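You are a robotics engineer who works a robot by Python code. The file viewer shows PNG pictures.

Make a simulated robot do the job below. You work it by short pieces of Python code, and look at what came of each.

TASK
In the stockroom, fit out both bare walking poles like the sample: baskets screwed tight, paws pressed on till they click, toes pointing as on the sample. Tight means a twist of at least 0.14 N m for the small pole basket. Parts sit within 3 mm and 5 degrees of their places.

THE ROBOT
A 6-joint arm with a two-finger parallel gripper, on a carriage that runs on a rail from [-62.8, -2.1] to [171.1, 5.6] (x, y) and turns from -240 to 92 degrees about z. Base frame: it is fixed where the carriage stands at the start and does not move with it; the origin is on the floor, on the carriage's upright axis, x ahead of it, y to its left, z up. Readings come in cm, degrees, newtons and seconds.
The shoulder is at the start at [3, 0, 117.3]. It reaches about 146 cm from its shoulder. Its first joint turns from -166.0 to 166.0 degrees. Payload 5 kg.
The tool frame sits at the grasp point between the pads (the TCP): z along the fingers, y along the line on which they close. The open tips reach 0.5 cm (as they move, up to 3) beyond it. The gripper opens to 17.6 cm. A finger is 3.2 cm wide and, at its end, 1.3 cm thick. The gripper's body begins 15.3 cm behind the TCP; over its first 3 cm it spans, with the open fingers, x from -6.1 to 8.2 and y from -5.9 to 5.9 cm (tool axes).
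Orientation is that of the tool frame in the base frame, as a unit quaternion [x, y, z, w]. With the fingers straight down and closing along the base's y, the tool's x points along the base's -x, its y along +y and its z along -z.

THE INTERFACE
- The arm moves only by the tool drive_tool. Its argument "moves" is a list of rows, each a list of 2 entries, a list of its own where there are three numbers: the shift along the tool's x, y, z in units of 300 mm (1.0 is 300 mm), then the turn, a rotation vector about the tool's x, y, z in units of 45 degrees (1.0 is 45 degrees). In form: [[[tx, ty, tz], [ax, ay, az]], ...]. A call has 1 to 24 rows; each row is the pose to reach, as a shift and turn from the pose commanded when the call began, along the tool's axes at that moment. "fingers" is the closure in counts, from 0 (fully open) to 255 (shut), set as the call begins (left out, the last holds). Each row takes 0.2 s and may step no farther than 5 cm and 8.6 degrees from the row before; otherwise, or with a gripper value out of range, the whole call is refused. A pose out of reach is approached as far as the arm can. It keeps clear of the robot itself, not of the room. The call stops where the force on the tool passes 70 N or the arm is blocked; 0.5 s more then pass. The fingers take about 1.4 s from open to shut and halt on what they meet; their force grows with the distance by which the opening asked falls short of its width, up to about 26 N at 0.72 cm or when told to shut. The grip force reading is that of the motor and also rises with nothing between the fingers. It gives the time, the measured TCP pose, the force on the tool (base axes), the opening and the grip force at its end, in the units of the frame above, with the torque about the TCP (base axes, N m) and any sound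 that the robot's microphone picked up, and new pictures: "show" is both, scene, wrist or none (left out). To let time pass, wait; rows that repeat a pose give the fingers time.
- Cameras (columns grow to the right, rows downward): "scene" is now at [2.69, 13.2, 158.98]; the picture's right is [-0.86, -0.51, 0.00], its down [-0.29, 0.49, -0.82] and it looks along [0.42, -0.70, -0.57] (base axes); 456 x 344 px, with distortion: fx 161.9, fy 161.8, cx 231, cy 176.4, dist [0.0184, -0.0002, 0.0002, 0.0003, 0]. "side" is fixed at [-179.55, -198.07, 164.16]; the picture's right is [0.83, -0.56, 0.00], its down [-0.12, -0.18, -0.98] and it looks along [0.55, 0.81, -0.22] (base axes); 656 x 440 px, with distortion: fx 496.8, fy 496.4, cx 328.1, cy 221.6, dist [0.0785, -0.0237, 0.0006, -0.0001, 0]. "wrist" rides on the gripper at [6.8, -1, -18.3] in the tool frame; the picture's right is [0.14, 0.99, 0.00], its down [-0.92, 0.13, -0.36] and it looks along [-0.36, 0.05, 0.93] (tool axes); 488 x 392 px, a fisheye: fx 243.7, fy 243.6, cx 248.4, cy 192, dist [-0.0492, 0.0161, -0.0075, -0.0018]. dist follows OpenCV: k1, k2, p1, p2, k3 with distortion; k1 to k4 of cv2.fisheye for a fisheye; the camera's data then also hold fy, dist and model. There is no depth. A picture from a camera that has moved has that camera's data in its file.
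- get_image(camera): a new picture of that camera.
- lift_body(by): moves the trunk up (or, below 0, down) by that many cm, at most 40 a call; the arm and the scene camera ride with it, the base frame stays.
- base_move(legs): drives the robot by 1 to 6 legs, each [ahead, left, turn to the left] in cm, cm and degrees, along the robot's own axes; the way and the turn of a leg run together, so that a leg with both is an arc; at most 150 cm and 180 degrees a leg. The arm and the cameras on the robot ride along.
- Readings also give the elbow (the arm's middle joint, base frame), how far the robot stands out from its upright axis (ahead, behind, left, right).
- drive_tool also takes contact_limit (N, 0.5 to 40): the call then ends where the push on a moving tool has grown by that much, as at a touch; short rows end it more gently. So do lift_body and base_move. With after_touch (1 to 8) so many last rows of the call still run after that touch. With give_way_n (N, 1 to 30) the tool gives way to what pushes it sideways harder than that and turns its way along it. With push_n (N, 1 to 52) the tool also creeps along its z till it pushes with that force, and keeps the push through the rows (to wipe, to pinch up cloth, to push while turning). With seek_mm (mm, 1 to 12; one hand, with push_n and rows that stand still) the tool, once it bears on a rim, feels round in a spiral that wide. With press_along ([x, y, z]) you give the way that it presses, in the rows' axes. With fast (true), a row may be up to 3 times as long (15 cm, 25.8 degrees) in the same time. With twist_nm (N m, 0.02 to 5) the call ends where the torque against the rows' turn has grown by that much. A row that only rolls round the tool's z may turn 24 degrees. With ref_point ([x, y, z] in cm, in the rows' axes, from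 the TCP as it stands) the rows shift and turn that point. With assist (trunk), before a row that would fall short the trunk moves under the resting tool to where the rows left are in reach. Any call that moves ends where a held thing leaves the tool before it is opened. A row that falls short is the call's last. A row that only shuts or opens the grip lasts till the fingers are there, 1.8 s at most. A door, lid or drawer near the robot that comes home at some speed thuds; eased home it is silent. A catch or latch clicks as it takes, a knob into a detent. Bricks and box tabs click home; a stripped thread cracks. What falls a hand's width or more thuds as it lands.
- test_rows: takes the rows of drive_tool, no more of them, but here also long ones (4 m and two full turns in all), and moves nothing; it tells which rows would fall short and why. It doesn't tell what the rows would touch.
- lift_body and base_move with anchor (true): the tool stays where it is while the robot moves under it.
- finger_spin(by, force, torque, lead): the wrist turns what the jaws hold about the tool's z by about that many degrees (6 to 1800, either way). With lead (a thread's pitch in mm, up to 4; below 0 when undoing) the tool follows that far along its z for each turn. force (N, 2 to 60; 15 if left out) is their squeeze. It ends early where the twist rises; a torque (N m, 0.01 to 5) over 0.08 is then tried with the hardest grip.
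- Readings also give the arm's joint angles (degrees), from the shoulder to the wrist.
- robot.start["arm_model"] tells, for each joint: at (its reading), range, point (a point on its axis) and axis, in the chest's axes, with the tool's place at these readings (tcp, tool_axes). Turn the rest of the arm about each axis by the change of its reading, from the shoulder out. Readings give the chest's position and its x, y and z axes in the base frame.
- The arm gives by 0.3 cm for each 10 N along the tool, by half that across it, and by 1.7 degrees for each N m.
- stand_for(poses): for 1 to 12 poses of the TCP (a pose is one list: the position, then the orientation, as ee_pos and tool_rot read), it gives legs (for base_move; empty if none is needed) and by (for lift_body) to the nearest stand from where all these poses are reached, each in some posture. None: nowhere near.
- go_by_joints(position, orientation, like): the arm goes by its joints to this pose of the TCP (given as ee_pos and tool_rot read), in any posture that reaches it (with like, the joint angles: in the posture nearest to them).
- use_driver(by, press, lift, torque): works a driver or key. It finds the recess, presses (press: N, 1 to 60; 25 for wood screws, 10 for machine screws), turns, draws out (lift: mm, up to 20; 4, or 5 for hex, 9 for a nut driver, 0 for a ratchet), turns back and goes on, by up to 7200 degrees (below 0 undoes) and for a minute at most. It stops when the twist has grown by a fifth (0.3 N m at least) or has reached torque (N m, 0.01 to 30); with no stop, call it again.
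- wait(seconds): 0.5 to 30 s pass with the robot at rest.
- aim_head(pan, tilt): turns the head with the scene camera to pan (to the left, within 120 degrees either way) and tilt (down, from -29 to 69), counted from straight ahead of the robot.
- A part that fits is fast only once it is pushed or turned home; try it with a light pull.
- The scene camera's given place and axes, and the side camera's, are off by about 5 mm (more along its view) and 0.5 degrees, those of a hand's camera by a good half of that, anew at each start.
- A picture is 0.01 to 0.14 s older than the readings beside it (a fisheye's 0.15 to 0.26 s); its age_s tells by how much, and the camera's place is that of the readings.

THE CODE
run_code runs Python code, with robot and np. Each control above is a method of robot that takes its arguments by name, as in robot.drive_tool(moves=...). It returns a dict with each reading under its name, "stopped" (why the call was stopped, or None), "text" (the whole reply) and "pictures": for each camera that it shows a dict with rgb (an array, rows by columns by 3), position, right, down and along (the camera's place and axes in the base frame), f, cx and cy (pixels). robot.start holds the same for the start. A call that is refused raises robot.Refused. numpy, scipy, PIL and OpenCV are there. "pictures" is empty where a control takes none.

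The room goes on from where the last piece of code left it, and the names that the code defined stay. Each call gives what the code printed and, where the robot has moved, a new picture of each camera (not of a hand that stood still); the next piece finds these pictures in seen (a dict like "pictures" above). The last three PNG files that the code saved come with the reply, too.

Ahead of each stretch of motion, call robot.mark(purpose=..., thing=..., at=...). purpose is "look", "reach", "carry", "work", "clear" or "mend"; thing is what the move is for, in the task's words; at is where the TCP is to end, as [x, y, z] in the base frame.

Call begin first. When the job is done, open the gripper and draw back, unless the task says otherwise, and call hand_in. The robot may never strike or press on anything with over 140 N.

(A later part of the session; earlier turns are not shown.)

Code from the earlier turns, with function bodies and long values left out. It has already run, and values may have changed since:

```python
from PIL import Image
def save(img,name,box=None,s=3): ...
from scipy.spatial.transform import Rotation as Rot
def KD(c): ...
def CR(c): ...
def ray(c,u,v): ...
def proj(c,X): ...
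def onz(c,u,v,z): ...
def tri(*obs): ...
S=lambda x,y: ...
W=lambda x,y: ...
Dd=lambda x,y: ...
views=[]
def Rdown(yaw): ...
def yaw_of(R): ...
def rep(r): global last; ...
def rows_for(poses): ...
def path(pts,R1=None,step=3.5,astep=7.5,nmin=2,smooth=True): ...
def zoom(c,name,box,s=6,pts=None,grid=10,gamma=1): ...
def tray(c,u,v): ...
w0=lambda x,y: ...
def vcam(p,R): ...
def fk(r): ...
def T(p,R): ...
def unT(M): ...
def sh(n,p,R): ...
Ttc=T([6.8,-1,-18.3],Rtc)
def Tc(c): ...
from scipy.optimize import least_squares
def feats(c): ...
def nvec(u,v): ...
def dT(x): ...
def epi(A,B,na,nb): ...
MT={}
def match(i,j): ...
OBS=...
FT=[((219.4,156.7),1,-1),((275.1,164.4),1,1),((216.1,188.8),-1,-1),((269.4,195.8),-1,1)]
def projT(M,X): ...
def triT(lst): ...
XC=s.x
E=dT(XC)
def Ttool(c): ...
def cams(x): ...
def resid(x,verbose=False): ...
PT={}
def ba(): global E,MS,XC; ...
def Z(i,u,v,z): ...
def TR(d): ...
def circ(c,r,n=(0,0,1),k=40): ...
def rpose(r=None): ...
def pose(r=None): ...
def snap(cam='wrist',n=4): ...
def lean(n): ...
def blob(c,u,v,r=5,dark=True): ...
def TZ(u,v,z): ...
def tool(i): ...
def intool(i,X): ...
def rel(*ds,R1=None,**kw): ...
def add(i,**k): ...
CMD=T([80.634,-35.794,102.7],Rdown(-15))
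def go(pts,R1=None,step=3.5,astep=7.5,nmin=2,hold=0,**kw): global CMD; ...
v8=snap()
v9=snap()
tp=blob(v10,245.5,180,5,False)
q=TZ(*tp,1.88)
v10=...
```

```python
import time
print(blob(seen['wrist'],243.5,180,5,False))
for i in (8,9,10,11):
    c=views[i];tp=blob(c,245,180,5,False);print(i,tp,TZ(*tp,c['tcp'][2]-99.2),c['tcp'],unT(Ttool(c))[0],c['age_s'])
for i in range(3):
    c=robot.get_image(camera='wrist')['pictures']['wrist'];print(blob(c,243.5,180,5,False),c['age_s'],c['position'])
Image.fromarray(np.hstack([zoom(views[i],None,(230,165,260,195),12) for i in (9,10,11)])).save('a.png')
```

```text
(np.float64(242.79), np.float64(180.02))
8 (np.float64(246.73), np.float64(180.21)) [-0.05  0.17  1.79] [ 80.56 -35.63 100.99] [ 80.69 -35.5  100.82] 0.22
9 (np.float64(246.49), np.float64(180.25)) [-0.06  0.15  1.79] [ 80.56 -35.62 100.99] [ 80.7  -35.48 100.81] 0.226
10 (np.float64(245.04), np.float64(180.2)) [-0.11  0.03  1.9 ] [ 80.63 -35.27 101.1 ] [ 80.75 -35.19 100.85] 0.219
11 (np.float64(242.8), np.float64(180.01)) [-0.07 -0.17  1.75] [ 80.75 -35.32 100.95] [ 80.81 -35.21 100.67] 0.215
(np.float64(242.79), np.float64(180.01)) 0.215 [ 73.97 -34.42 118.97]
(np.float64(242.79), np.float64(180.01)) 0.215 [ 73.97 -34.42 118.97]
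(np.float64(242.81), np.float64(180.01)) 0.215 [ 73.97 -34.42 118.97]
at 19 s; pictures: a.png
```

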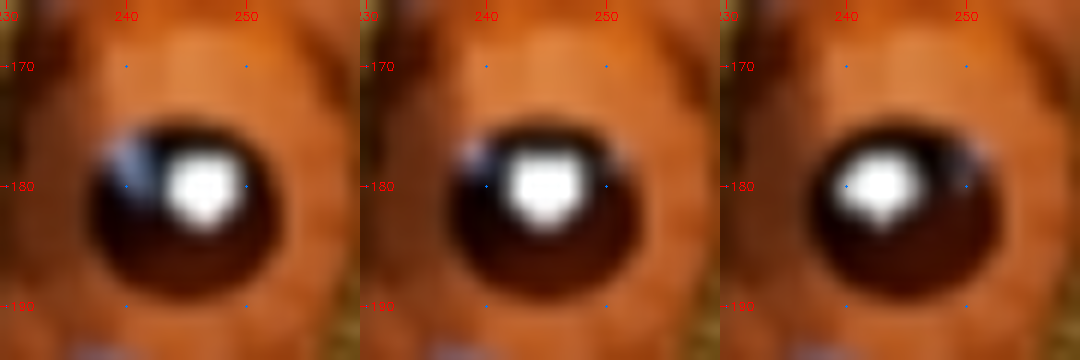

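```python
def path(pts,R1=None,step=3.5,astep=7.5,nmin=2,smooth=True):
    p0,R0=pose()
    if R1 is None: R1=R0
    Q=np.array([p0]+[np.array(p,float) for p in pts])
    if smooth and len(Q)>2:
        out=[Q[0]]
        for i in range(1,len(Q)-1):
            a,b,c=Q[i-1],Q[i],Q[i+1]
            r=min(3.0,np.linalg.norm(b-a)*.45,np.linalg.norm(c-b)*.45)
            s=b+(a-b)/np.linalg.norm(a-b)*r;e=b+(c-b)/np.linalg.norm(c-b)*r
            for t in np.linspace(0,1,8): out.append((1-t)**2*s+2*t*(1-t)*b+t*t*e)
        out.append(Q[-1]);Q=np.array(out)
    L=np.r_[0,np.cumsum(np.linalg.norm(np.diff(Q,axis=0),axis=1))]
    rv=(R0.inv()*R1).as_rotvec();ang=np.degrees(np.linalg.norm(rv))
    for n in range(nmin,25):
        w=np.minimum(np.minimum(np.arange(1,n+1)/2.5,(np.arange(n,0,-1)-.93)/2.5),1);s=np.cumsum(w)/w.sum();m=w.max()/w.sum()
        if m*L[-1]<=step and m*ang<=astep: break
    return [(np.array([np.interp(t*L[-1],L,Q[:,k]) for k in range(3)]) if L[-1]>1e-6 else p0,R0*Rot.from_rotvec(rv*t)) for t in s]
def run(ps,**kw):
    global CMD
    p0=pose()
    r=rep(robot.drive_tool(moves=rows_for(ps),**kw))
    CMD=T(*ps[-1]);p,R=rpose(r)
    if 'push_n' in kw or 'give_way_n' in kw: CMD=T(p,R)
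    elif r['stopped']:
        best=None
        for (a,Ra),(b,Rb) in zip([p0]+ps[:-1],ps):
            for t in np.linspace(0,1,41):
                q=a+(b-a)*t;Q=Ra*Rot.from_rotvec((Ra.inv()*Rb).as_rotvec()*t)
                d=np.linalg.norm(q-p)+.1*np.degrees((Q.inv()*R).magnitude())
                if best is None or d<best[0]: best=(d,q,Q)
        CMD=T(*best[1:])
    sh('cmd',*unT(CMD));print('  F tool',R.inv().apply(r['force']))
    return r
def go(pts,R1=None,step=3.5,astep=7.5,nmin=2,hold=0,**kw):
    ps=path(pts,R1,step,astep,nmin); ps+=[ps[-1]]*hold
    return run(ps,**kw)
def relrows(ds,**kw):
    p,R=pose();return run([(p+R.apply(d),R) for d in ds],**kw)
r=relrows([[0,-0.17,z] for z in (-0.05,0,0.3,0.8,1.3,1.8,2.3,2.8,3.2,3.6,4.0,4.4)],contact_limit=6)
v12=snap();zoom(v12,'a.png',(185,110,315,240),8)
```

```text
t 20.0 pos [ 80.71 -35.44 100.87] yaw -15.1 z [0. 0.] F [0.2, 0.9, 0.4] T [0.02, 0.05, 0.04] w 2.62 gf 25.8 j7 -9.3 stop stopped in row 4: the force on the tool changed by as much as was asked; the commanded pose now lies on the row's line, as far along as the tool got
cmd [ 80.59 -35.38 100.95] yaw -15.00 [0. 0.]
  F tool [ 0.04  0.92 -0.4 ]
view 12
at 20 s; pictures: scene, wrist, side, a.png
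```

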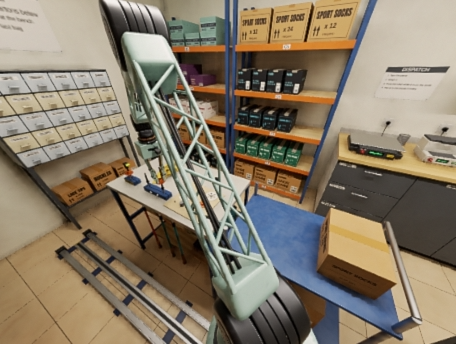

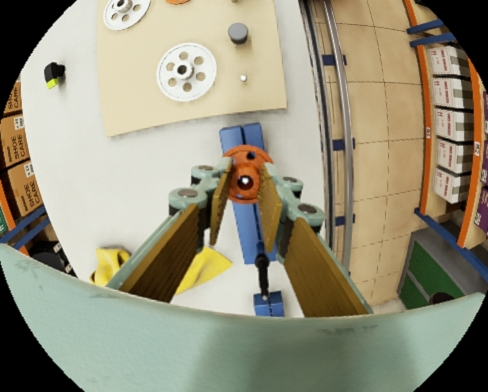

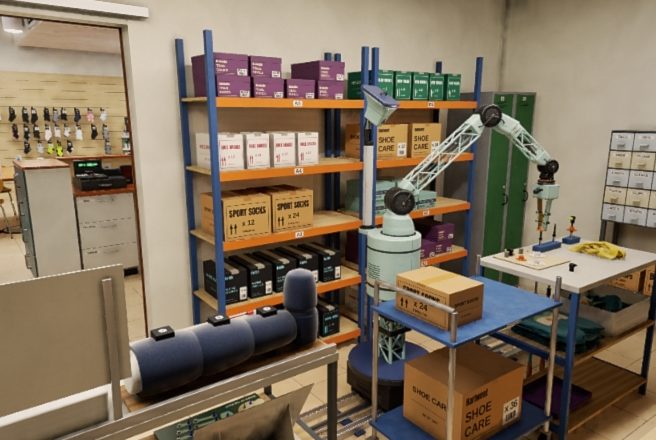

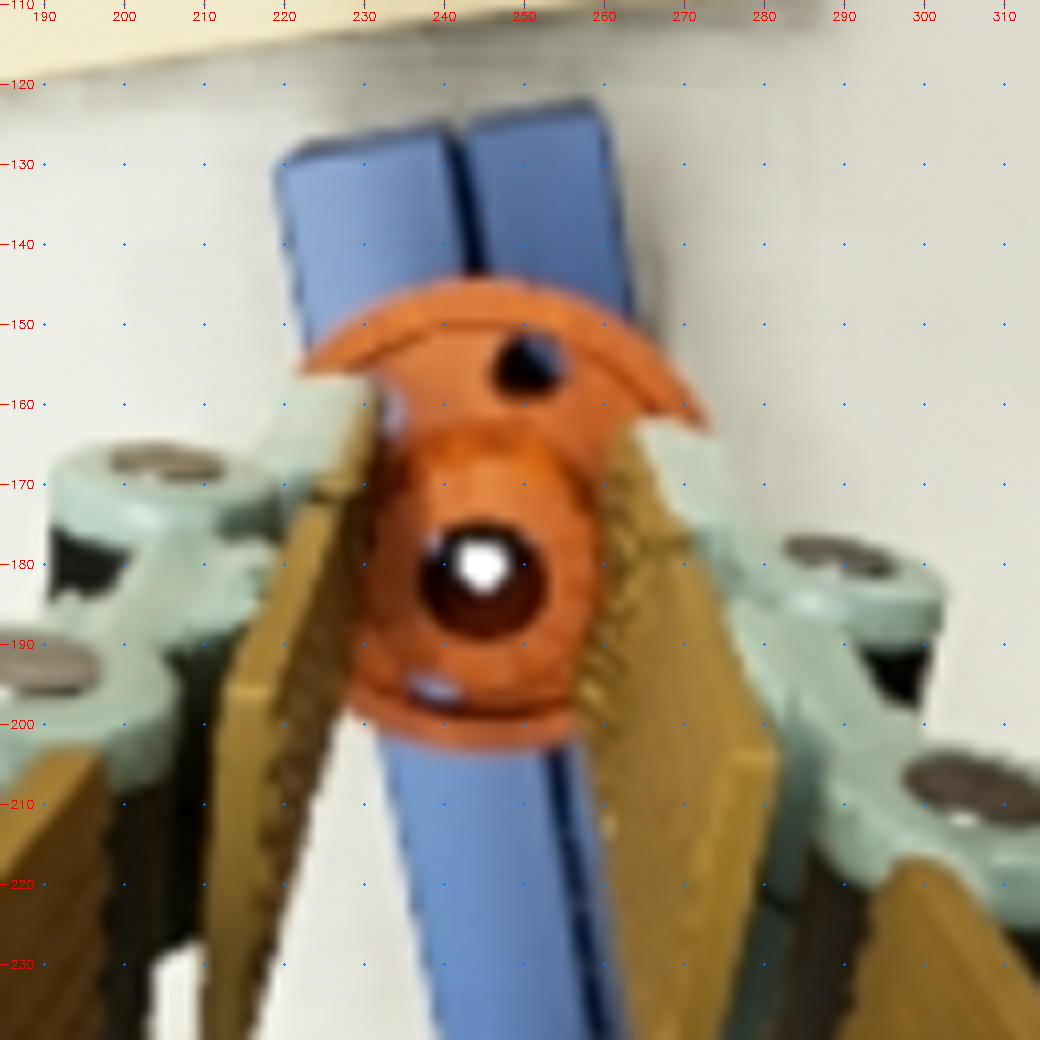

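```python
CMD=T([80.62,-35.42,100.9],Rdown(-15))
r=relrows([[0.14,0,z] for z in (-0.08,-0.03,0.3,0.8,1.3,1.8,2.3,2.8,3.2,3.6,4.0,4.4)],contact_limit=6)
v13=snap();zoom(v13,'a.png',(185,110,315,240),8)
```

```text
t 22.9 pos [ 80.52 -35.4   97.22] yaw -15.1 z [0. 0.] F [0.2, -0.2, 0.4] T [0.02, -0.03, 0.0] w 2.57 gf 25.9 j7 -9.4 stop stopped in row 12: the force on the tool changed by as much as was asked; the commanded pose now lies on the row's line, as far along as the tool got
cmd [ 80.48 -35.38  97.22] yaw -15.00 [0. 0.]
  F tool [-0.25 -0.14 -0.4 ]
view 13
at 23 s; pictures: scene, wrist, side, a.png
```

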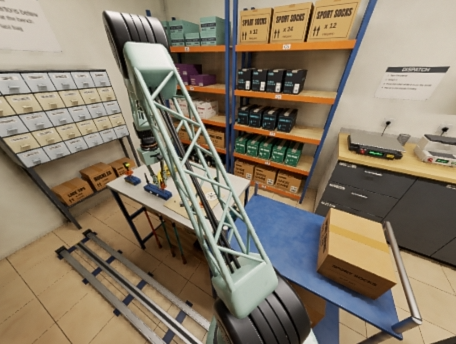

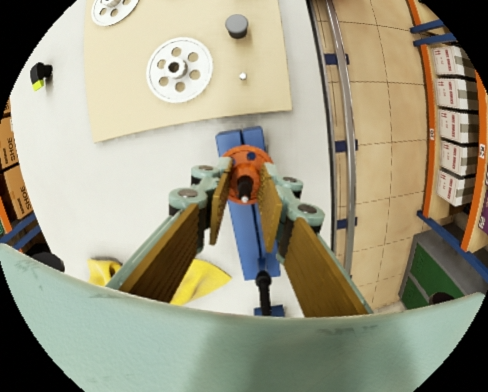

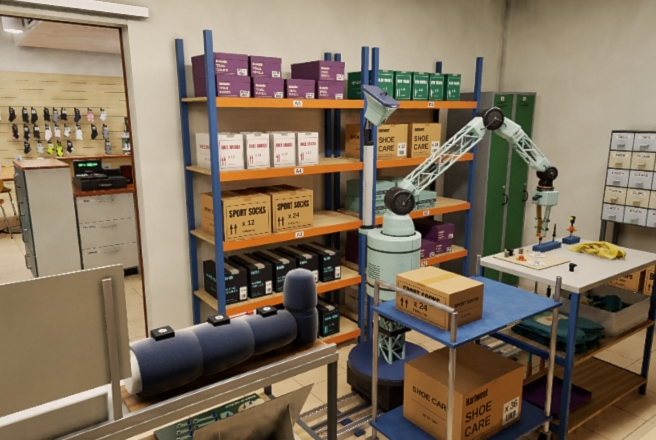

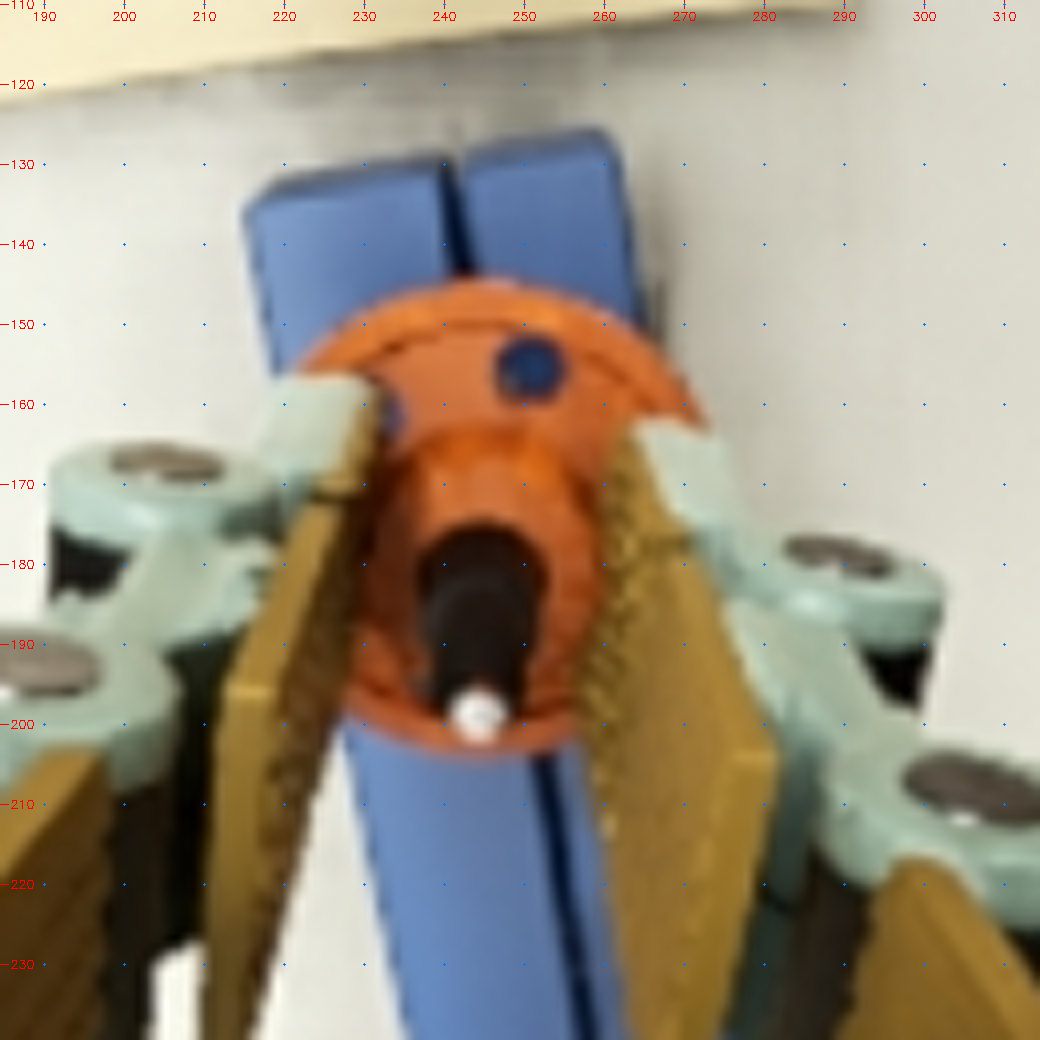

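```python
tip13=blob(v13,244.3,199,4.5,False);print(tip13,unT(Ttool(v13))[0])
robot.mark(purpose='work',thing='small pole basket',at=[80.5,-35.4,96.5])
r=rep(robot.finger_spin(by=360,force=15,torque=0.2,lead=2.5));print(r['text'])
CMD=T(*rpose())
v14=snap();zoom(v14,'a.png',(185,110,315,240),8)
```

```text
(np.float64(243.91), np.float64(199.61)) [ 80.5  -35.35  97.13]
t 41.6 pos [ 80.44 -35.42  97.03] yaw -14.9 z [0.14 0.21] F [-0.6, -0.1, 1.5] T [-0.04, 0.0, 0.0] w 3.91 gf 0.0 j7 -10.0 stop None
time: 41.6
ee_pos: [80.44, -35.42, 97.03]
tool_rot: [0.13, 0.992, 0.002, 0.001]
force: [-0.6, -0.1, 1.5]
mean force: [0.1, 0.58, 0.45]
ft_torque: [-0.04, 0.0, 0.0]
gripper_width: 3.91
grip_force: 0.0
joint angles: [24.7, 44.5, 0.0, 90.8, 0.4, 44.7, -10.0]
elbow: [47.58, -20.24, 160.54]
trunk travel left (down, up): [-14.0, 21.0]
robot x, y, heading: [-0.11, -0.22, 0.0]
stands out: [194.5, 86.2, 34.6, 42.2]
chest position: [-0.07, 0.02, 117.31]
chest axes: [[1.0, 0.0, 0.0], [0.0, 1.0, 0.0], [0.0, 0.0, 1.0]]
head pan, tilt: [-59.0, 35.0]
fingers rolled: 360.0
strokes: 4
view 14
at 42 s; pictures: scene, wrist, side, a.png
```

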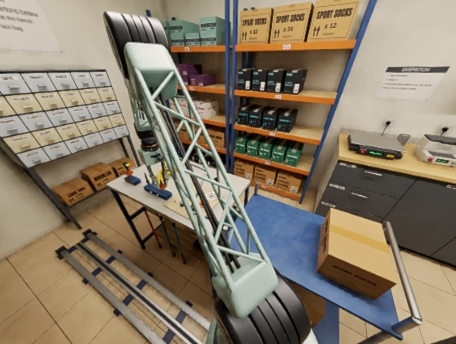

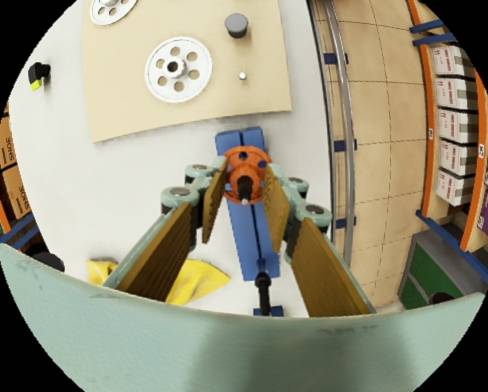

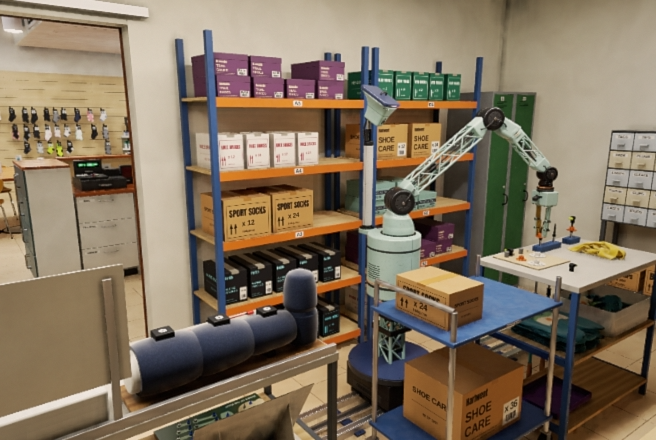

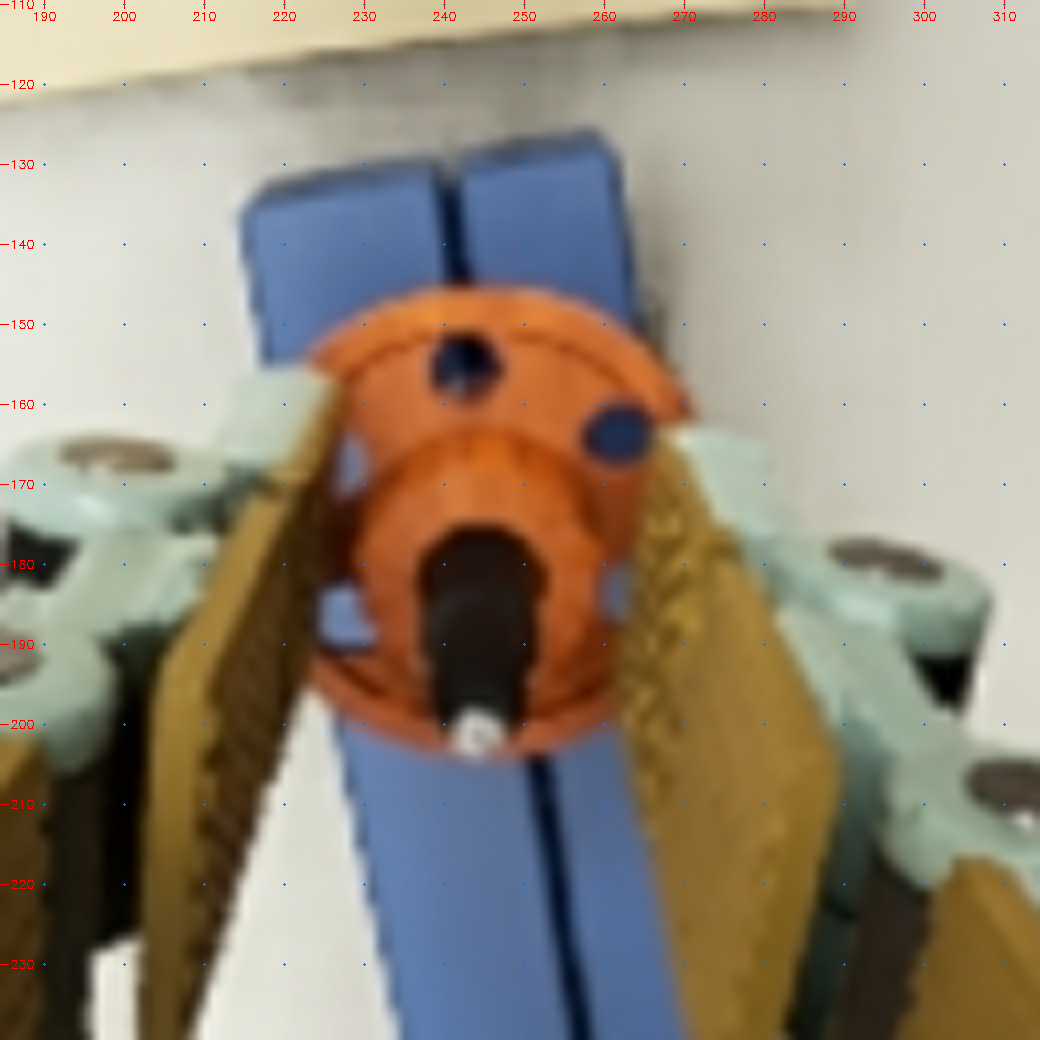

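```python
r=rep(robot.finger_spin(by=1440,force=15,torque=0.2,lead=2.5));print(r['text'])
CMD=T(*rpose())
v15=snap();zoom(v15,'a.png',(185,110,315,240),8)
sd=snap('side',8);zoom(sd,'b.png',(515,200,595,260),13)
```

```text
t 84.9 pos [ 80.35 -35.39  96.31] yaw -4.8 z [0.36 0.33] F [0.4, -0.8, -0.9] T [-0.01, 0.0, 0.05] w 5.84 gf 0.0 j7 -20.4 stop the twist at the wrist rose to the torque asked for
time: 84.9
ee_pos: [80.35, -35.39, 96.31]
tool_rot: [0.042, 0.999, 0.003, 0.003]
force: [0.4, -0.8, -0.9]
mean force: [0.47, 0.25, 0.0]
ft_torque: [-0.01, 0.0, 0.05]
gripper_width: 5.84
grip_force: 0.0
joint angles: [24.8, 44.8, 0.0, 90.9, 0.7, 44.1, -20.4]
elbow: [47.5, -20.4, 160.24]
trunk travel left (down, up): [-14.0, 21.0]
robot x, y, heading: [-0.11, -0.22, 0.0]
stands out: [194.5, 86.2, 34.6, 42.1]
chest position: [-0.07, 0.02, 117.31]
chest axes: [[1.0, -0.0001, 0.0], [0.0001, 1.0, 0.0], [0.0, 0.0, 1.0]]
head pan, tilt: [-59.0, 35.0]
fingers rolled: 769.0
strokes: 7
stopped: the twist at the wrist rose to the torque asked for
view 15
at 85 s; pictures: scene, wrist, side, a.png, b.png
```

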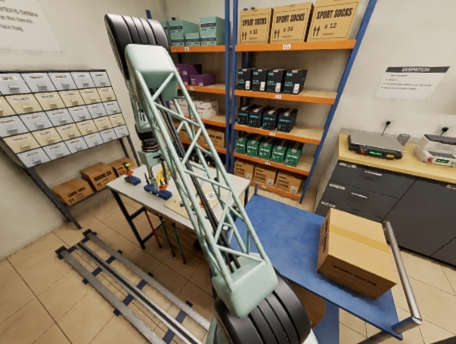

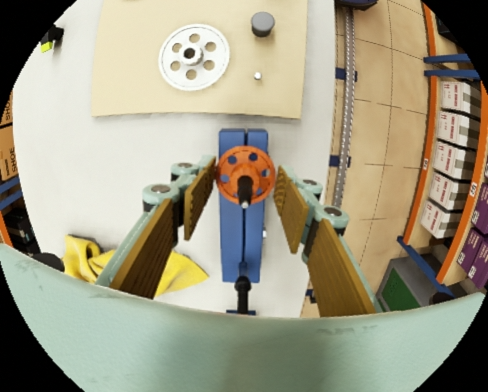

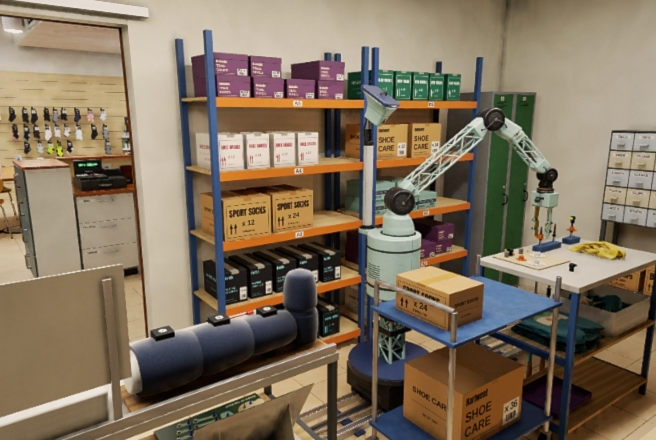

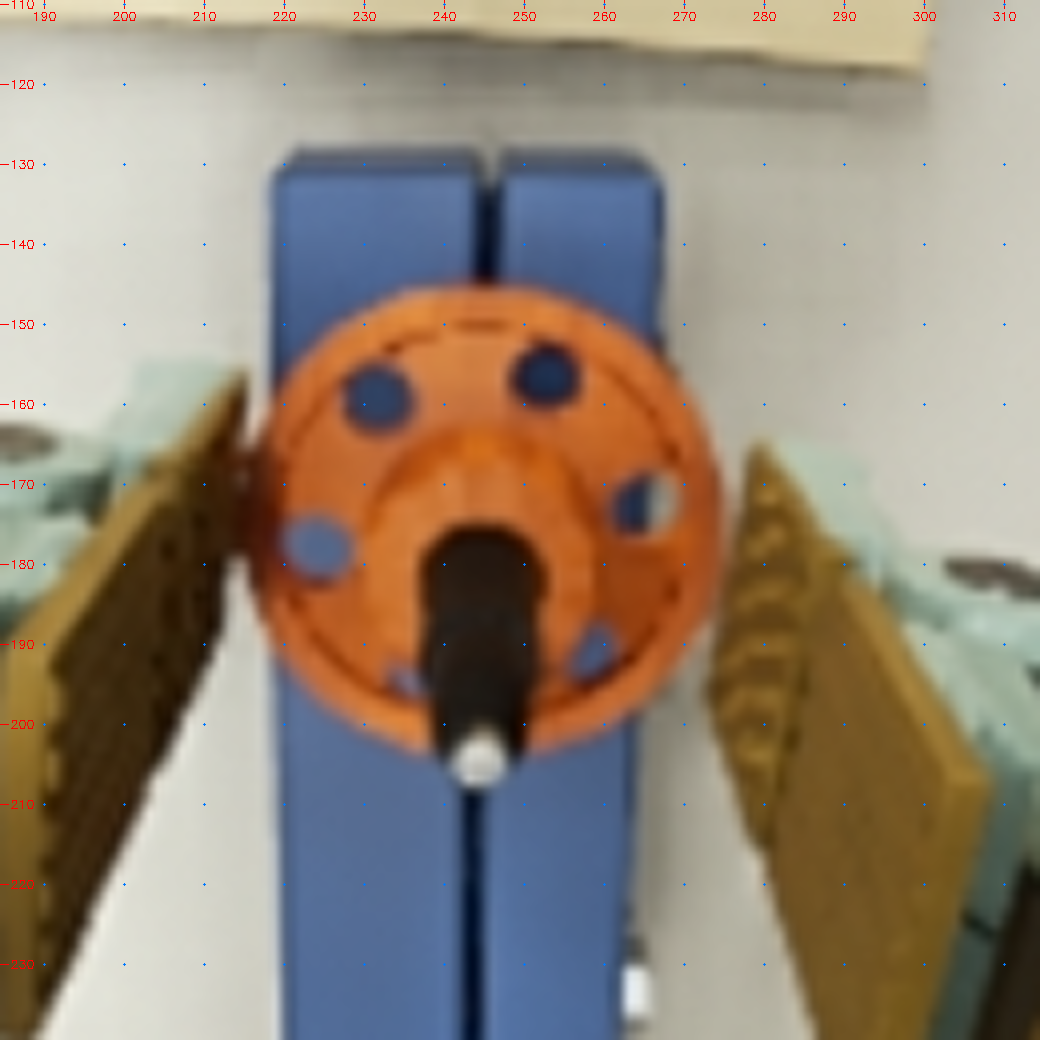

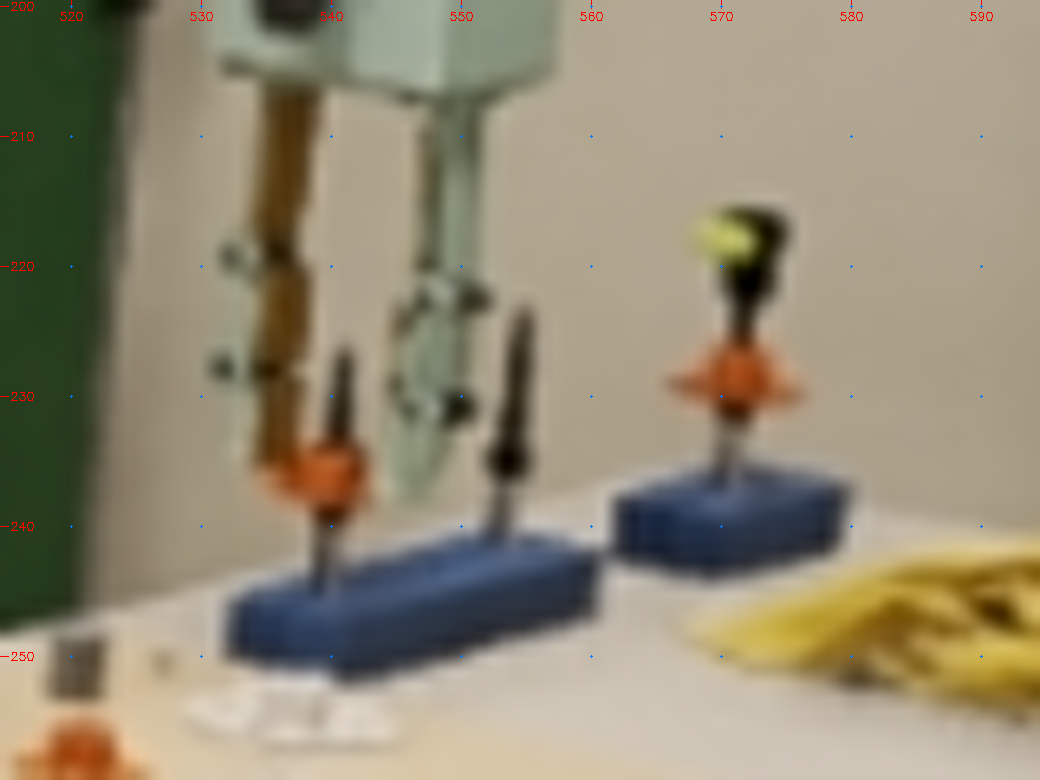

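```python
robot.mark(purpose='clear',thing='small pole basket',at=[80.4,-35.4,104])
p,R=pose()
robot.mark(purpose='reach',thing='second small pole basket',at=[54.3,-42.1,89.4])
go([[p[0],p[1],106],[54.3,-42.1,101],[54.3,-42.1,93]],Rdown(-15),fingers=195)
v16=snap();zoom(v16,'a.png',(150,90,350,240),6)
sh('cam',*unT(Ttool(v16)))
```

```text
t 88.4 pos [ 54.5  -41.99  93.15] yaw -14.9 z [-0.08  0.24] F [0.1, -0.2, 0.1] T [-0.07, -0.06, 0.01] w 4.15 gf 0.1 j7 -24.8 stop None
cmd [ 54.3 -42.1  93. ] yaw -15.00 [ 0. -0.]
  F tool [-0.15 -0.17 -0.1 ]
view 16
cam [ 54.54 -41.92  92.98] yaw -15.08 [0.08 0.32]
at 88 s; pictures: scene, wrist, side, a.png
```

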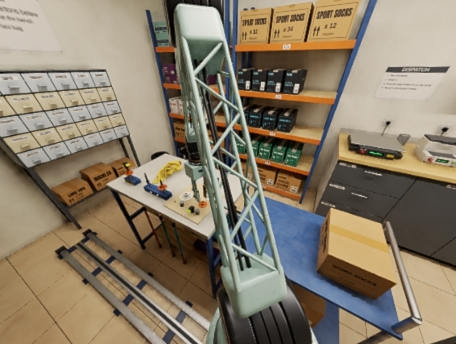

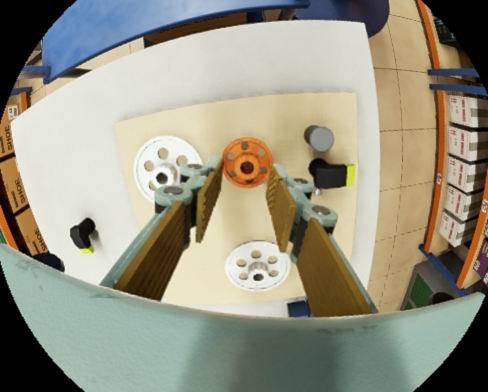

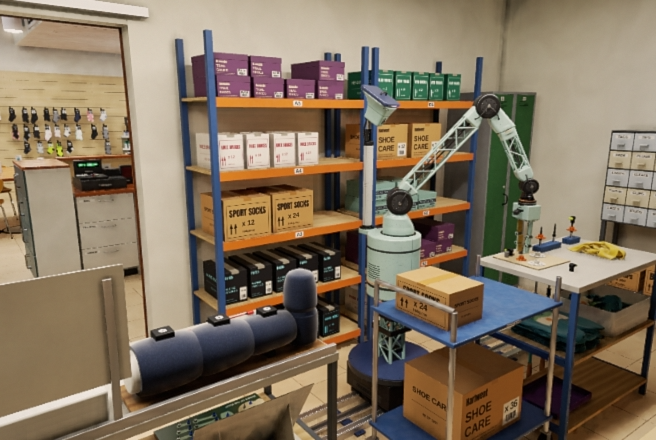

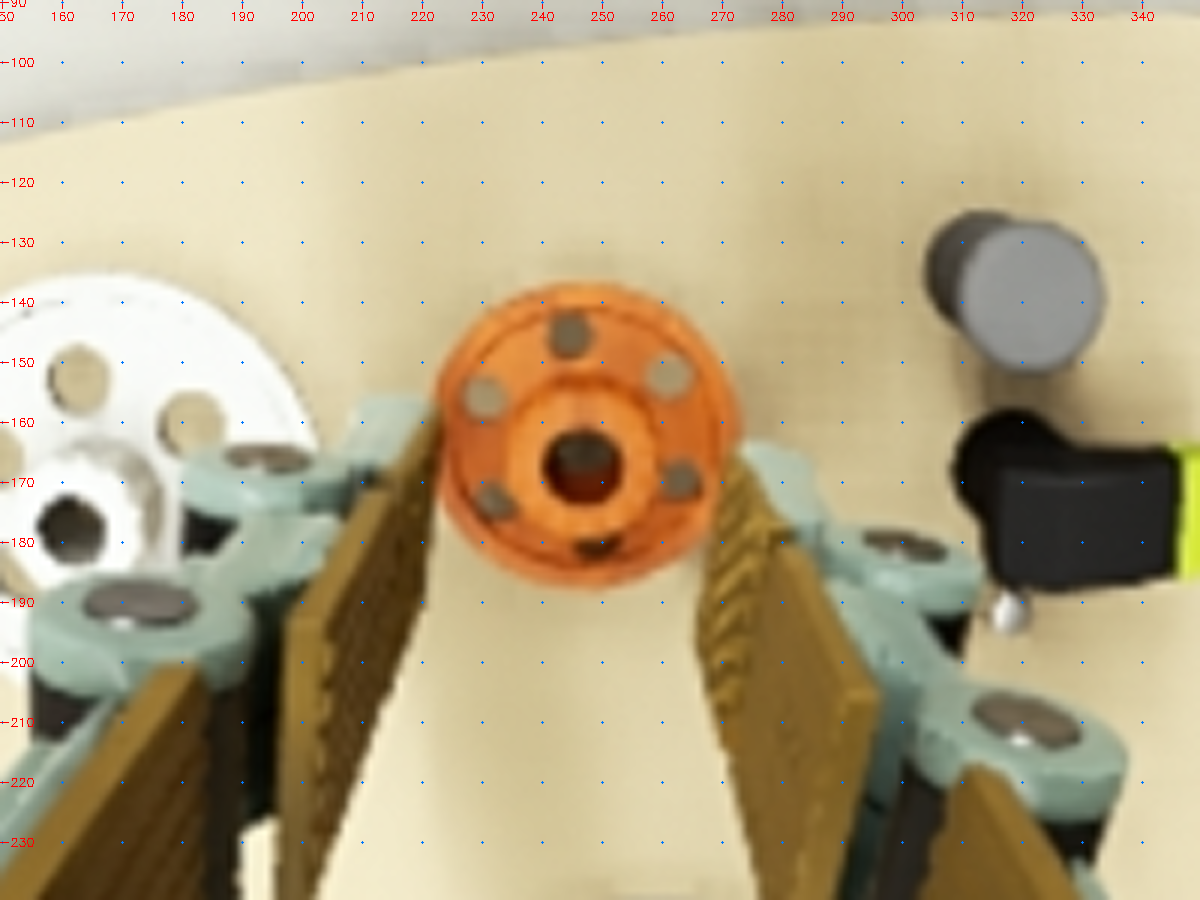

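```python
Image.fromarray(np.hstack([zoom(views[i],None,b,7,gamma=.6) for i,b in [(8,(235,230,290,320)),(13,(230,230,285,320)),(15,(215,230,270,320))]])).save('a.png')
Image.fromarray(np.vstack([zoom(views[i],None,b,4) for i,b in [(8,(100,0,310,90)),(13,(100,0,310,90)),(15,(100,0,310,90))]])).save('b.png')
Image.fromarray(np.hstack([zoom(v16,None,(300,145,365,210),9,gamma=.6),zoom(v16,None,(55,205,120,270),9,gamma=.6)])).save('c.png')
```

```text
at 88 s; pictures: a.png, b.png, c.png
```

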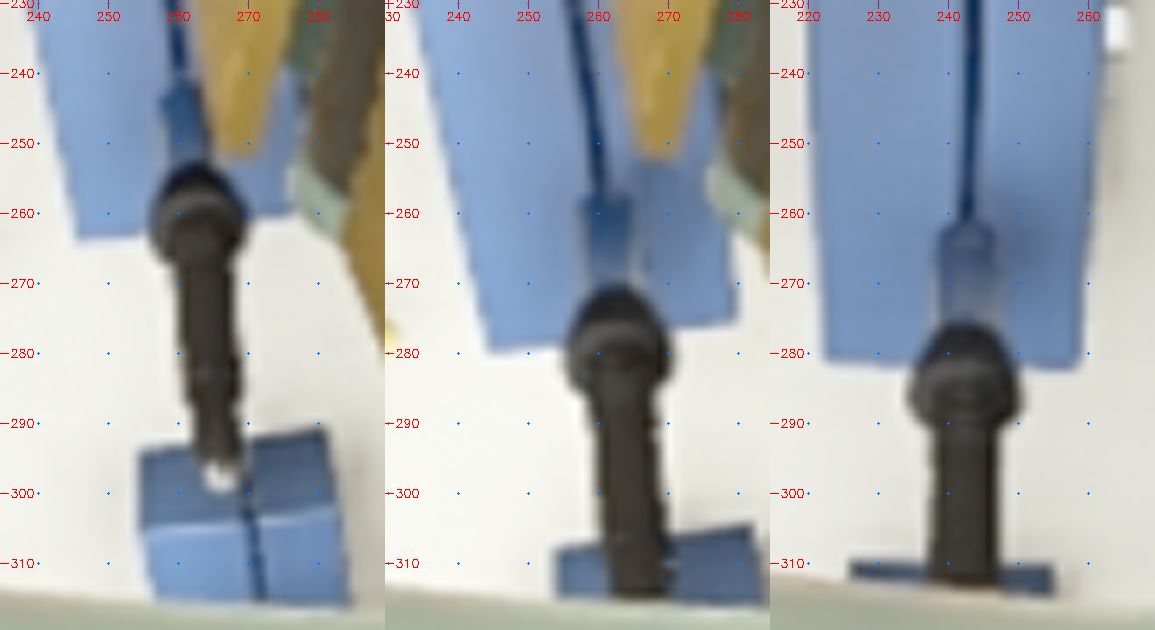

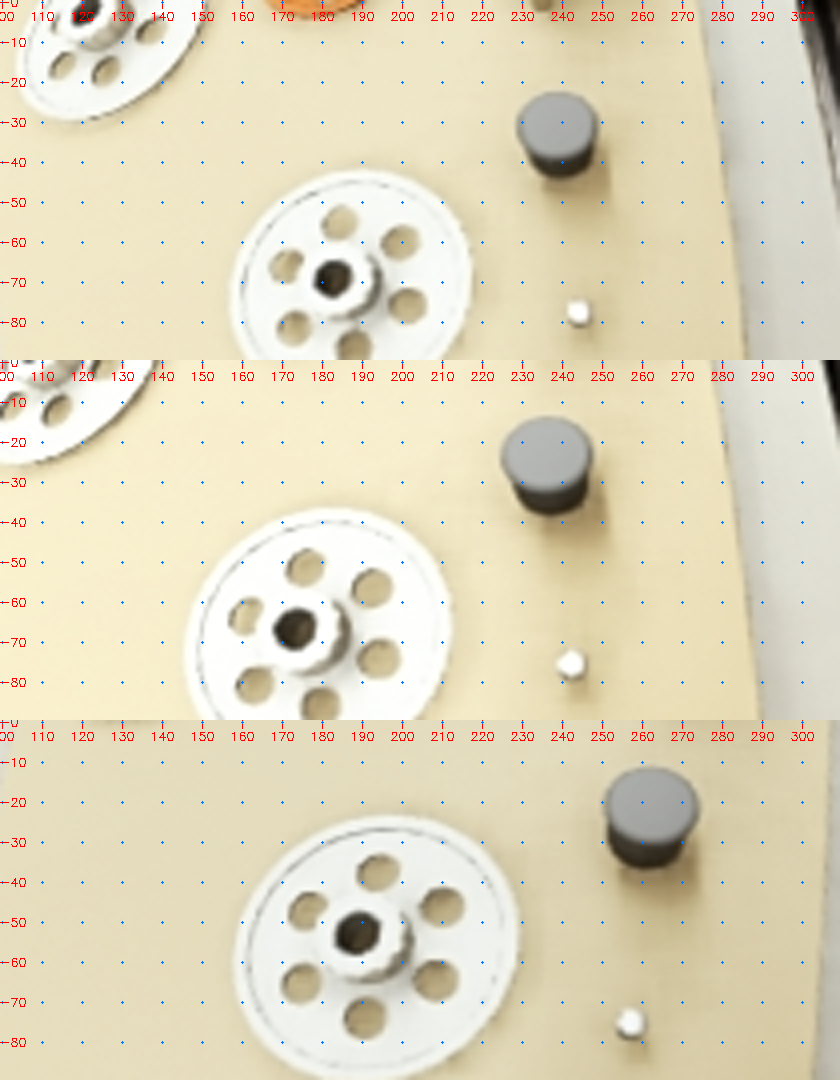

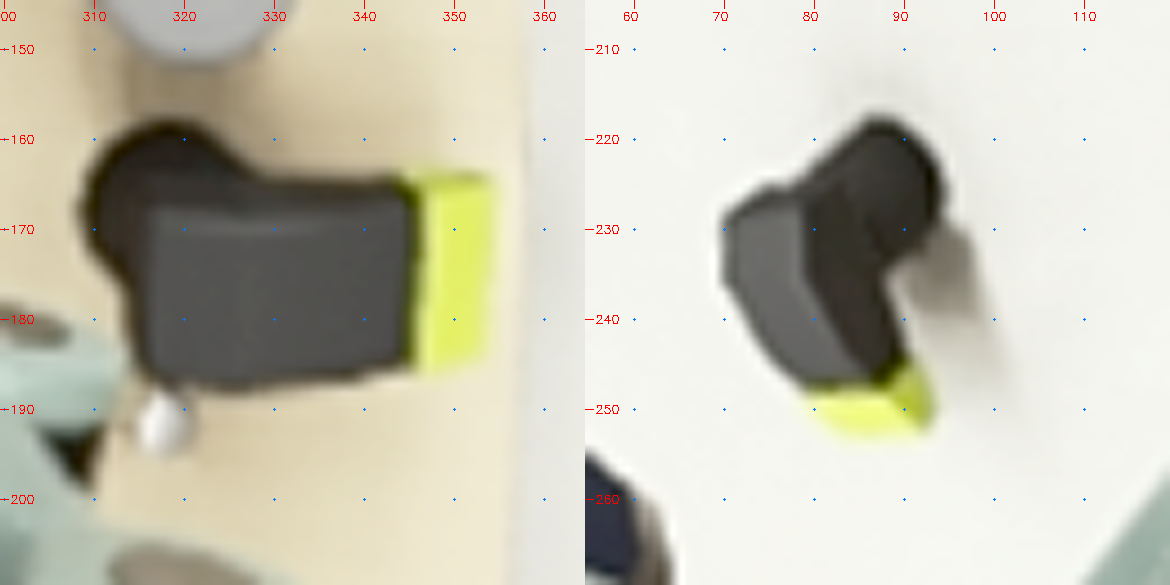

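```python
add(8,w2=blob(views[8],182.6,69,7),cap2=(238.6,30.4),peg2=(244.1,77.4),p1tip=(246.6,180.3),p2tip=(265.9,297.5),p2col=(262.9,261.4),hfar=(245.5,263.8),sc1=(254.8,305.3),sc2=(282.6,302.3),slot=(242.8,126.8),hc=(220.3,130))
add(13,w2=blob(views[13],173.2,66.7,8),cap2=(236.3,22.7),peg2=(242.3,75.4),p1tip=(244.3,199),p2col=(262.9,280.7),hfar=(244.3,280),hfar2=(280,275.7),hc=(215,135.6))
add(15,w2=blob(views[15],188.6,52.7,8),cap2=(262.4,20.5),peg2=(257.2,75.4),p1tip=(244.4,204.8),p2col=(242.4,286.3),hfar=(222.3,281.3),hfar2=(259,282.4),hc=(218.5,131.3),slot=(245.6,131.2))
add(6,peg2=(242.4,82.4));add(2,p1tip=(266.4,245.8));add(4,hfar2=(394.5,275.3));add(2,hfar2=(357.8,223.5))
OBS['p2tip'][6]=(262.6,271);OBS['p2tip'][2]=(359.7,269.4)
b16=blob(v16,246.6,167.3,9)
add(16,b1=b16,w1=blob(v16,161.5,177.6,8),w2=blob(v16,258,276,6),cap1=(321.6,139.2),peg1=(317.9,191.6))
for ij in [(6,8),(8,13),(13,15),(1,16),(0,16),(8,15),(13,16)]: print(ij,match(*ij))
for k in MT:
    a,b=MT[k]
    if len(a)>80: 
        ix=np.random.RandomState(0).choice(len(a),80,replace=False);MT[k]=(a[ix],b[ix])
STALE={1,2,3,4,6,10}
from functools import lru_cache
_nv=nvec
nvec=lru_cache(None)(_nv)
def used(): return sorted({i for o in OBS.values() for i in o}|{i for k in MT for i in k})
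DV={}
def ba(verbose=True):
    global XC,E,MS
    U=used();TC=[Tc(c) for c in views]
    sig=np.array([[.15]*3+[.4]*3 if i in STALE else [.05]*3+[.1]*3 for i in U]).ravel()
    def mk(x):
        E=dT(x);Ms=[M@E for M in TC]
        for k,i in enumerate(U): Ms[i]=TC[i]@dT(x[8+6*k:14+6*k])@E
        return E,Ms
    def f(x,vb=False):
        E,Ms=mk(x);r=[x[:3]/.3,x[3:6]/.3,x[8:]/sig]
        for k,o in OBS.items():
            if len(o)<2: continue
            l=[(Ms[i],uv) for i,uv in o.items()];X=triT(l)
            e=np.concatenate([projT(M,X)[0]-uv for M,uv in l]);r.append(e/.3)
            if vb: PT[k]=X;print(k,X,'%.2f'%abs(e).max(),end='; ')
        for (i,j),(na,nb) in MT.items():
            e=epi(Ms[i],Ms[j],na,nb);r.append(np.sign(e)*np.sqrt(2*np.log1p((e/.4)**2/2)))
        e=np.concatenate([projT(Ttc@E,[sx*x[7],sy*2.445,x[6]])[0]-uv for uv,sx,sy in FT])
        r.append(e/.4);r.append([(x[6]-2.7)/.4,(x[7]-1.5)/.2])
        return np.concatenate(r)
    x0=np.r_[XC[:8],np.concatenate([DV.get(i,np.zeros(6)) for i in U])]
    s=least_squares(f,x0,max_nfev=12);XC=s.x[:8];E,MS=mk(s.x)
    print(XC,s.cost)
    for k,i in enumerate(U):
        DV[i]=s.x[8+6*k:14+6*k]
        if verbose: print(i,DV[i],end=' ');sh('',*unT(tool(i)))
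    f(s.x,True);print()
ba()
print(intool(16,PT['b1']),intool(13,PT['p1tip']),intool(15,PT['p1tip']),intool(4,PT['b2']))
```

```text
(6, 8) (np.int64(332), np.float64(0.7379618337577869))
(8, 13) (np.int64(265), np.float64(0.1966164554291969))
(13, 15) (np.int64(204), np.float64(0.732078613389134))
(1, 16) (np.int64(92), np.float64(2.1519708038104133))
(0, 16) (np.int64(26), np.float64(0.14370712815140713))
(8, 15) (np.int64(195), np.float64(0.556975930563421))
(13, 16) (np.int64(93), np.float64(0.38784509661799316))
[ 0.26  0.37  0.2   0.26  0.28 -0.13  2.41  1.5 ] 449.14686046657135
0 [ 0.04  0.02  0.   -0.04  0.02  0.06]  [ 29.74 -52.92 114.35] yaw -0.04 [0.03 0.05]
1 [ 0.15  0.06 -0.1   0.82 -0.17 -0.26]  [ 56.23 -38.76 109.8 ] yaw -29.98 [-0.83 -0.1 ]
2 [-0.   -0.13 -0.1  -0.15  0.01 -0.49]  [ 75.1  -27.43 105.12] yaw -77.56 [-0.54 -0.09]
3 [-0.07  0.14 -0.25  0.43  0.12  0.48]  [ 75.8  -26.18  92.34] yaw -78.51 [  0.73 -11.51]
4 [ 0.11 -0.03 -0.17  0.19  0.1   0.12]  [ 75.4  -26.91  88.78] yaw -78.37 [  0.42 -11.96]
6 [ 0.01 -0.18 -0.22  0.05  0.24  0.5 ]  [ 80.51 -35.35 105.95] yaw -15.43 [-0.02  0.47]
8 [-0.01 -0.   -0.01 -0.06 -0.   -0.05]  [ 80.7  -35.51 100.84] yaw -15.13 [-0.02 -0.04]
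13 [ 0.01  0.03  0.04 -0.01  0.01  0.02]  [ 80.55 -35.34  97.11] yaw -15.13 [ 0.04 -0.02]
15 [-0.02 -0.02  0.03  0.05 -0.01 -0.2 ]  [ 80.51 -35.35  96.27] yaw -4.93 [0.37 0.42]
16 [-0.07 -0.02  0.03  0.04 -0.06  0.12]  [ 54.52 -42.01  92.93] yaw -15.21 [0.04 0.31]
b1 [ 54.35 -41.86  87.98] 0.28; w1 [ 54.27 -50.84  87.95] 0.29; w2 [ 68.38 -42.19  87.96] 0.19; cap1 [ 52.14 -34.32  88.78] 0.32; cap2 [ 64.53 -34.46  88.78] 0.40; peg1 [ 58.31 -34.41  86.83] 0.37; b2 [ 75.25 -27.2   87.57] 0.24; b2h1 [ 75.08 -25.74  85.42] 0.18; b2h2 [ 73.56 -26.81  85.59] 0.24; b2h3 [ 76.79 -26.51  85.58] 0.29; p1col [ 80.65 -35.4   92.84] 0.11; p1foot [ 80.68 -35.5   88.28] 0.36; slot [ 77.18 -35.49  88.35] 0.41; hc [ 77.27 -38.36  88.35] 0.58; p2tip [ 94.41 -34.91  99.79] 0.15; p2col [ 94.1  -34.94  93.31] 0.30; hfar [ 98.07 -37.76  88.33] 0.18; sc1 [108.36 -37.4   88.32] 0.46; sc2 [108.23 -32.23  88.24] 0.27; peg2 [ 70.69 -34.54  86.39] 0.21; p1tip [ 80.64 -35.36  99.6 ] 0.30; hfar2 [ 97.85 -32.5   88.43] 0.35; 
[0.19 0.08 4.95] [-0.1   0.01 -2.49] [-0.15  0.03 -3.33] [ 0.   -0.16  1.24]
at 88 s; pictures: none, as the robot has not moved
```

```python
r=rel([0.18,0.08,3.55],step=1.5)
if abs(r['force'][2])<2:
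    rel([0,0,0],nmin=1,fingers=255)
v17=snap();zoom(v17,'a.png',(195,130,305,230),9)
hb=blob(v17,245,181,10);print(hb,TZ(*hb,1.4));sh('cam',*unT(Ttool(v17)))
```

```text
t 89.6 pos [ 54.25 -41.95  89.66] yaw -14.9 z [-0.08  0.24] F [0.9, 0.2, 0.0] T [0.02, 0.0, -0.01] w 4.15 gf 0.1 j7 -24.9 stop None
cmd [ 54.15 -41.98  89.45] yaw -15.00 [ 0. -0.]
  F tool [-0.82  0.43 -0.  ]
t 90.4 pos [ 54.24 -41.97  89.62] yaw -14.9 z [-0.08  0.24] F [-0.6, -0.4, 0.5] T [0.0, 0.01, -0.01] w 2.54 gf 25.4 j7 -24.9 stop None
cmd [ 54.15 -41.98  89.45] yaw -15.00 [ 0. -0.]
  F tool [ 0.48 -0.54 -0.5 ]
view 17
(np.float64(244.31), np.float64(180.52)) [-0.03 -0.05  1.4 ]
cam [ 54.19 -41.97  89.41] yaw -15.02 [0.04 0.29]
at 90 s; pictures: scene, wrist, side, a.png
```

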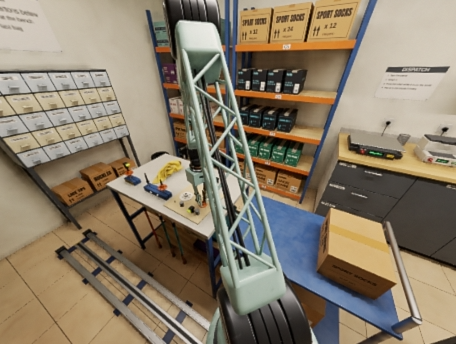

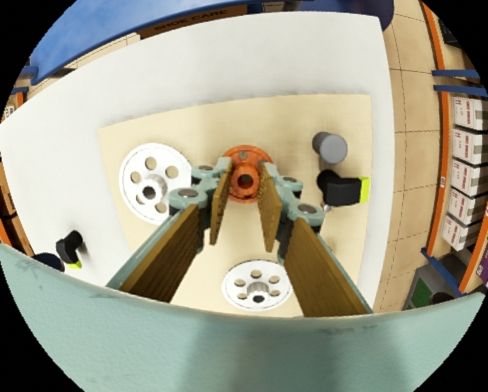

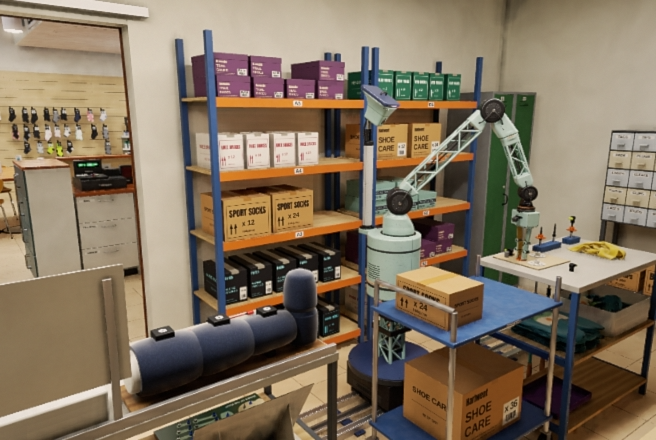

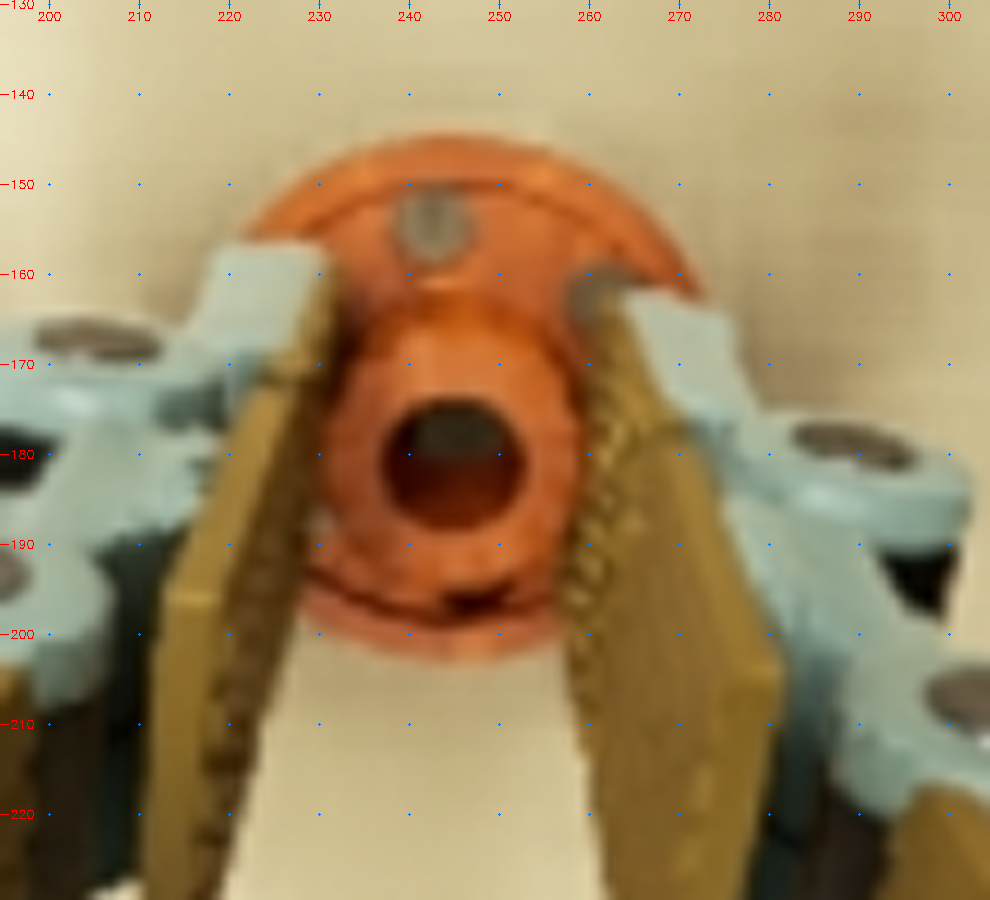

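```python
robot.mark(purpose='carry',thing='second small pole basket',at=[94.6,-34.9,97.2])
p,R=pose()
go([[p[0],p[1],95],[72,-38,106.5],[94.55,-34.85,106.5],[94.55,-34.85,105]],Rdown(-100))
v18=snap();zoom(v18,'a.png',(80,110,320,260),5,gamma=.7)
zoom(v18,'b.png',(310,110,430,210),9,gamma=.6)
sh('cam',*unT(Ttool(v18)))
```

```text
t 94.3 pos [ 94.67 -34.9  105.03] yaw -99.9 z [0.09 0.07] F [-0.3, -0.1, 0.1] T [0.03, 0.01, 0.0] w 2.54 gf 25.6 j7 79.0 stop None
cmd [ 94.55 -34.85 105.  ] yaw -100.00 [ 0. -0.]
  F tool [-0.15 -0.28 -0.1 ]
view 18
cam [ 94.84 -35.12 104.81] yaw -99.95 [ 0.22 -0.03]
at 94 s; pictures: scene, wrist, side, a.png, b.png
```

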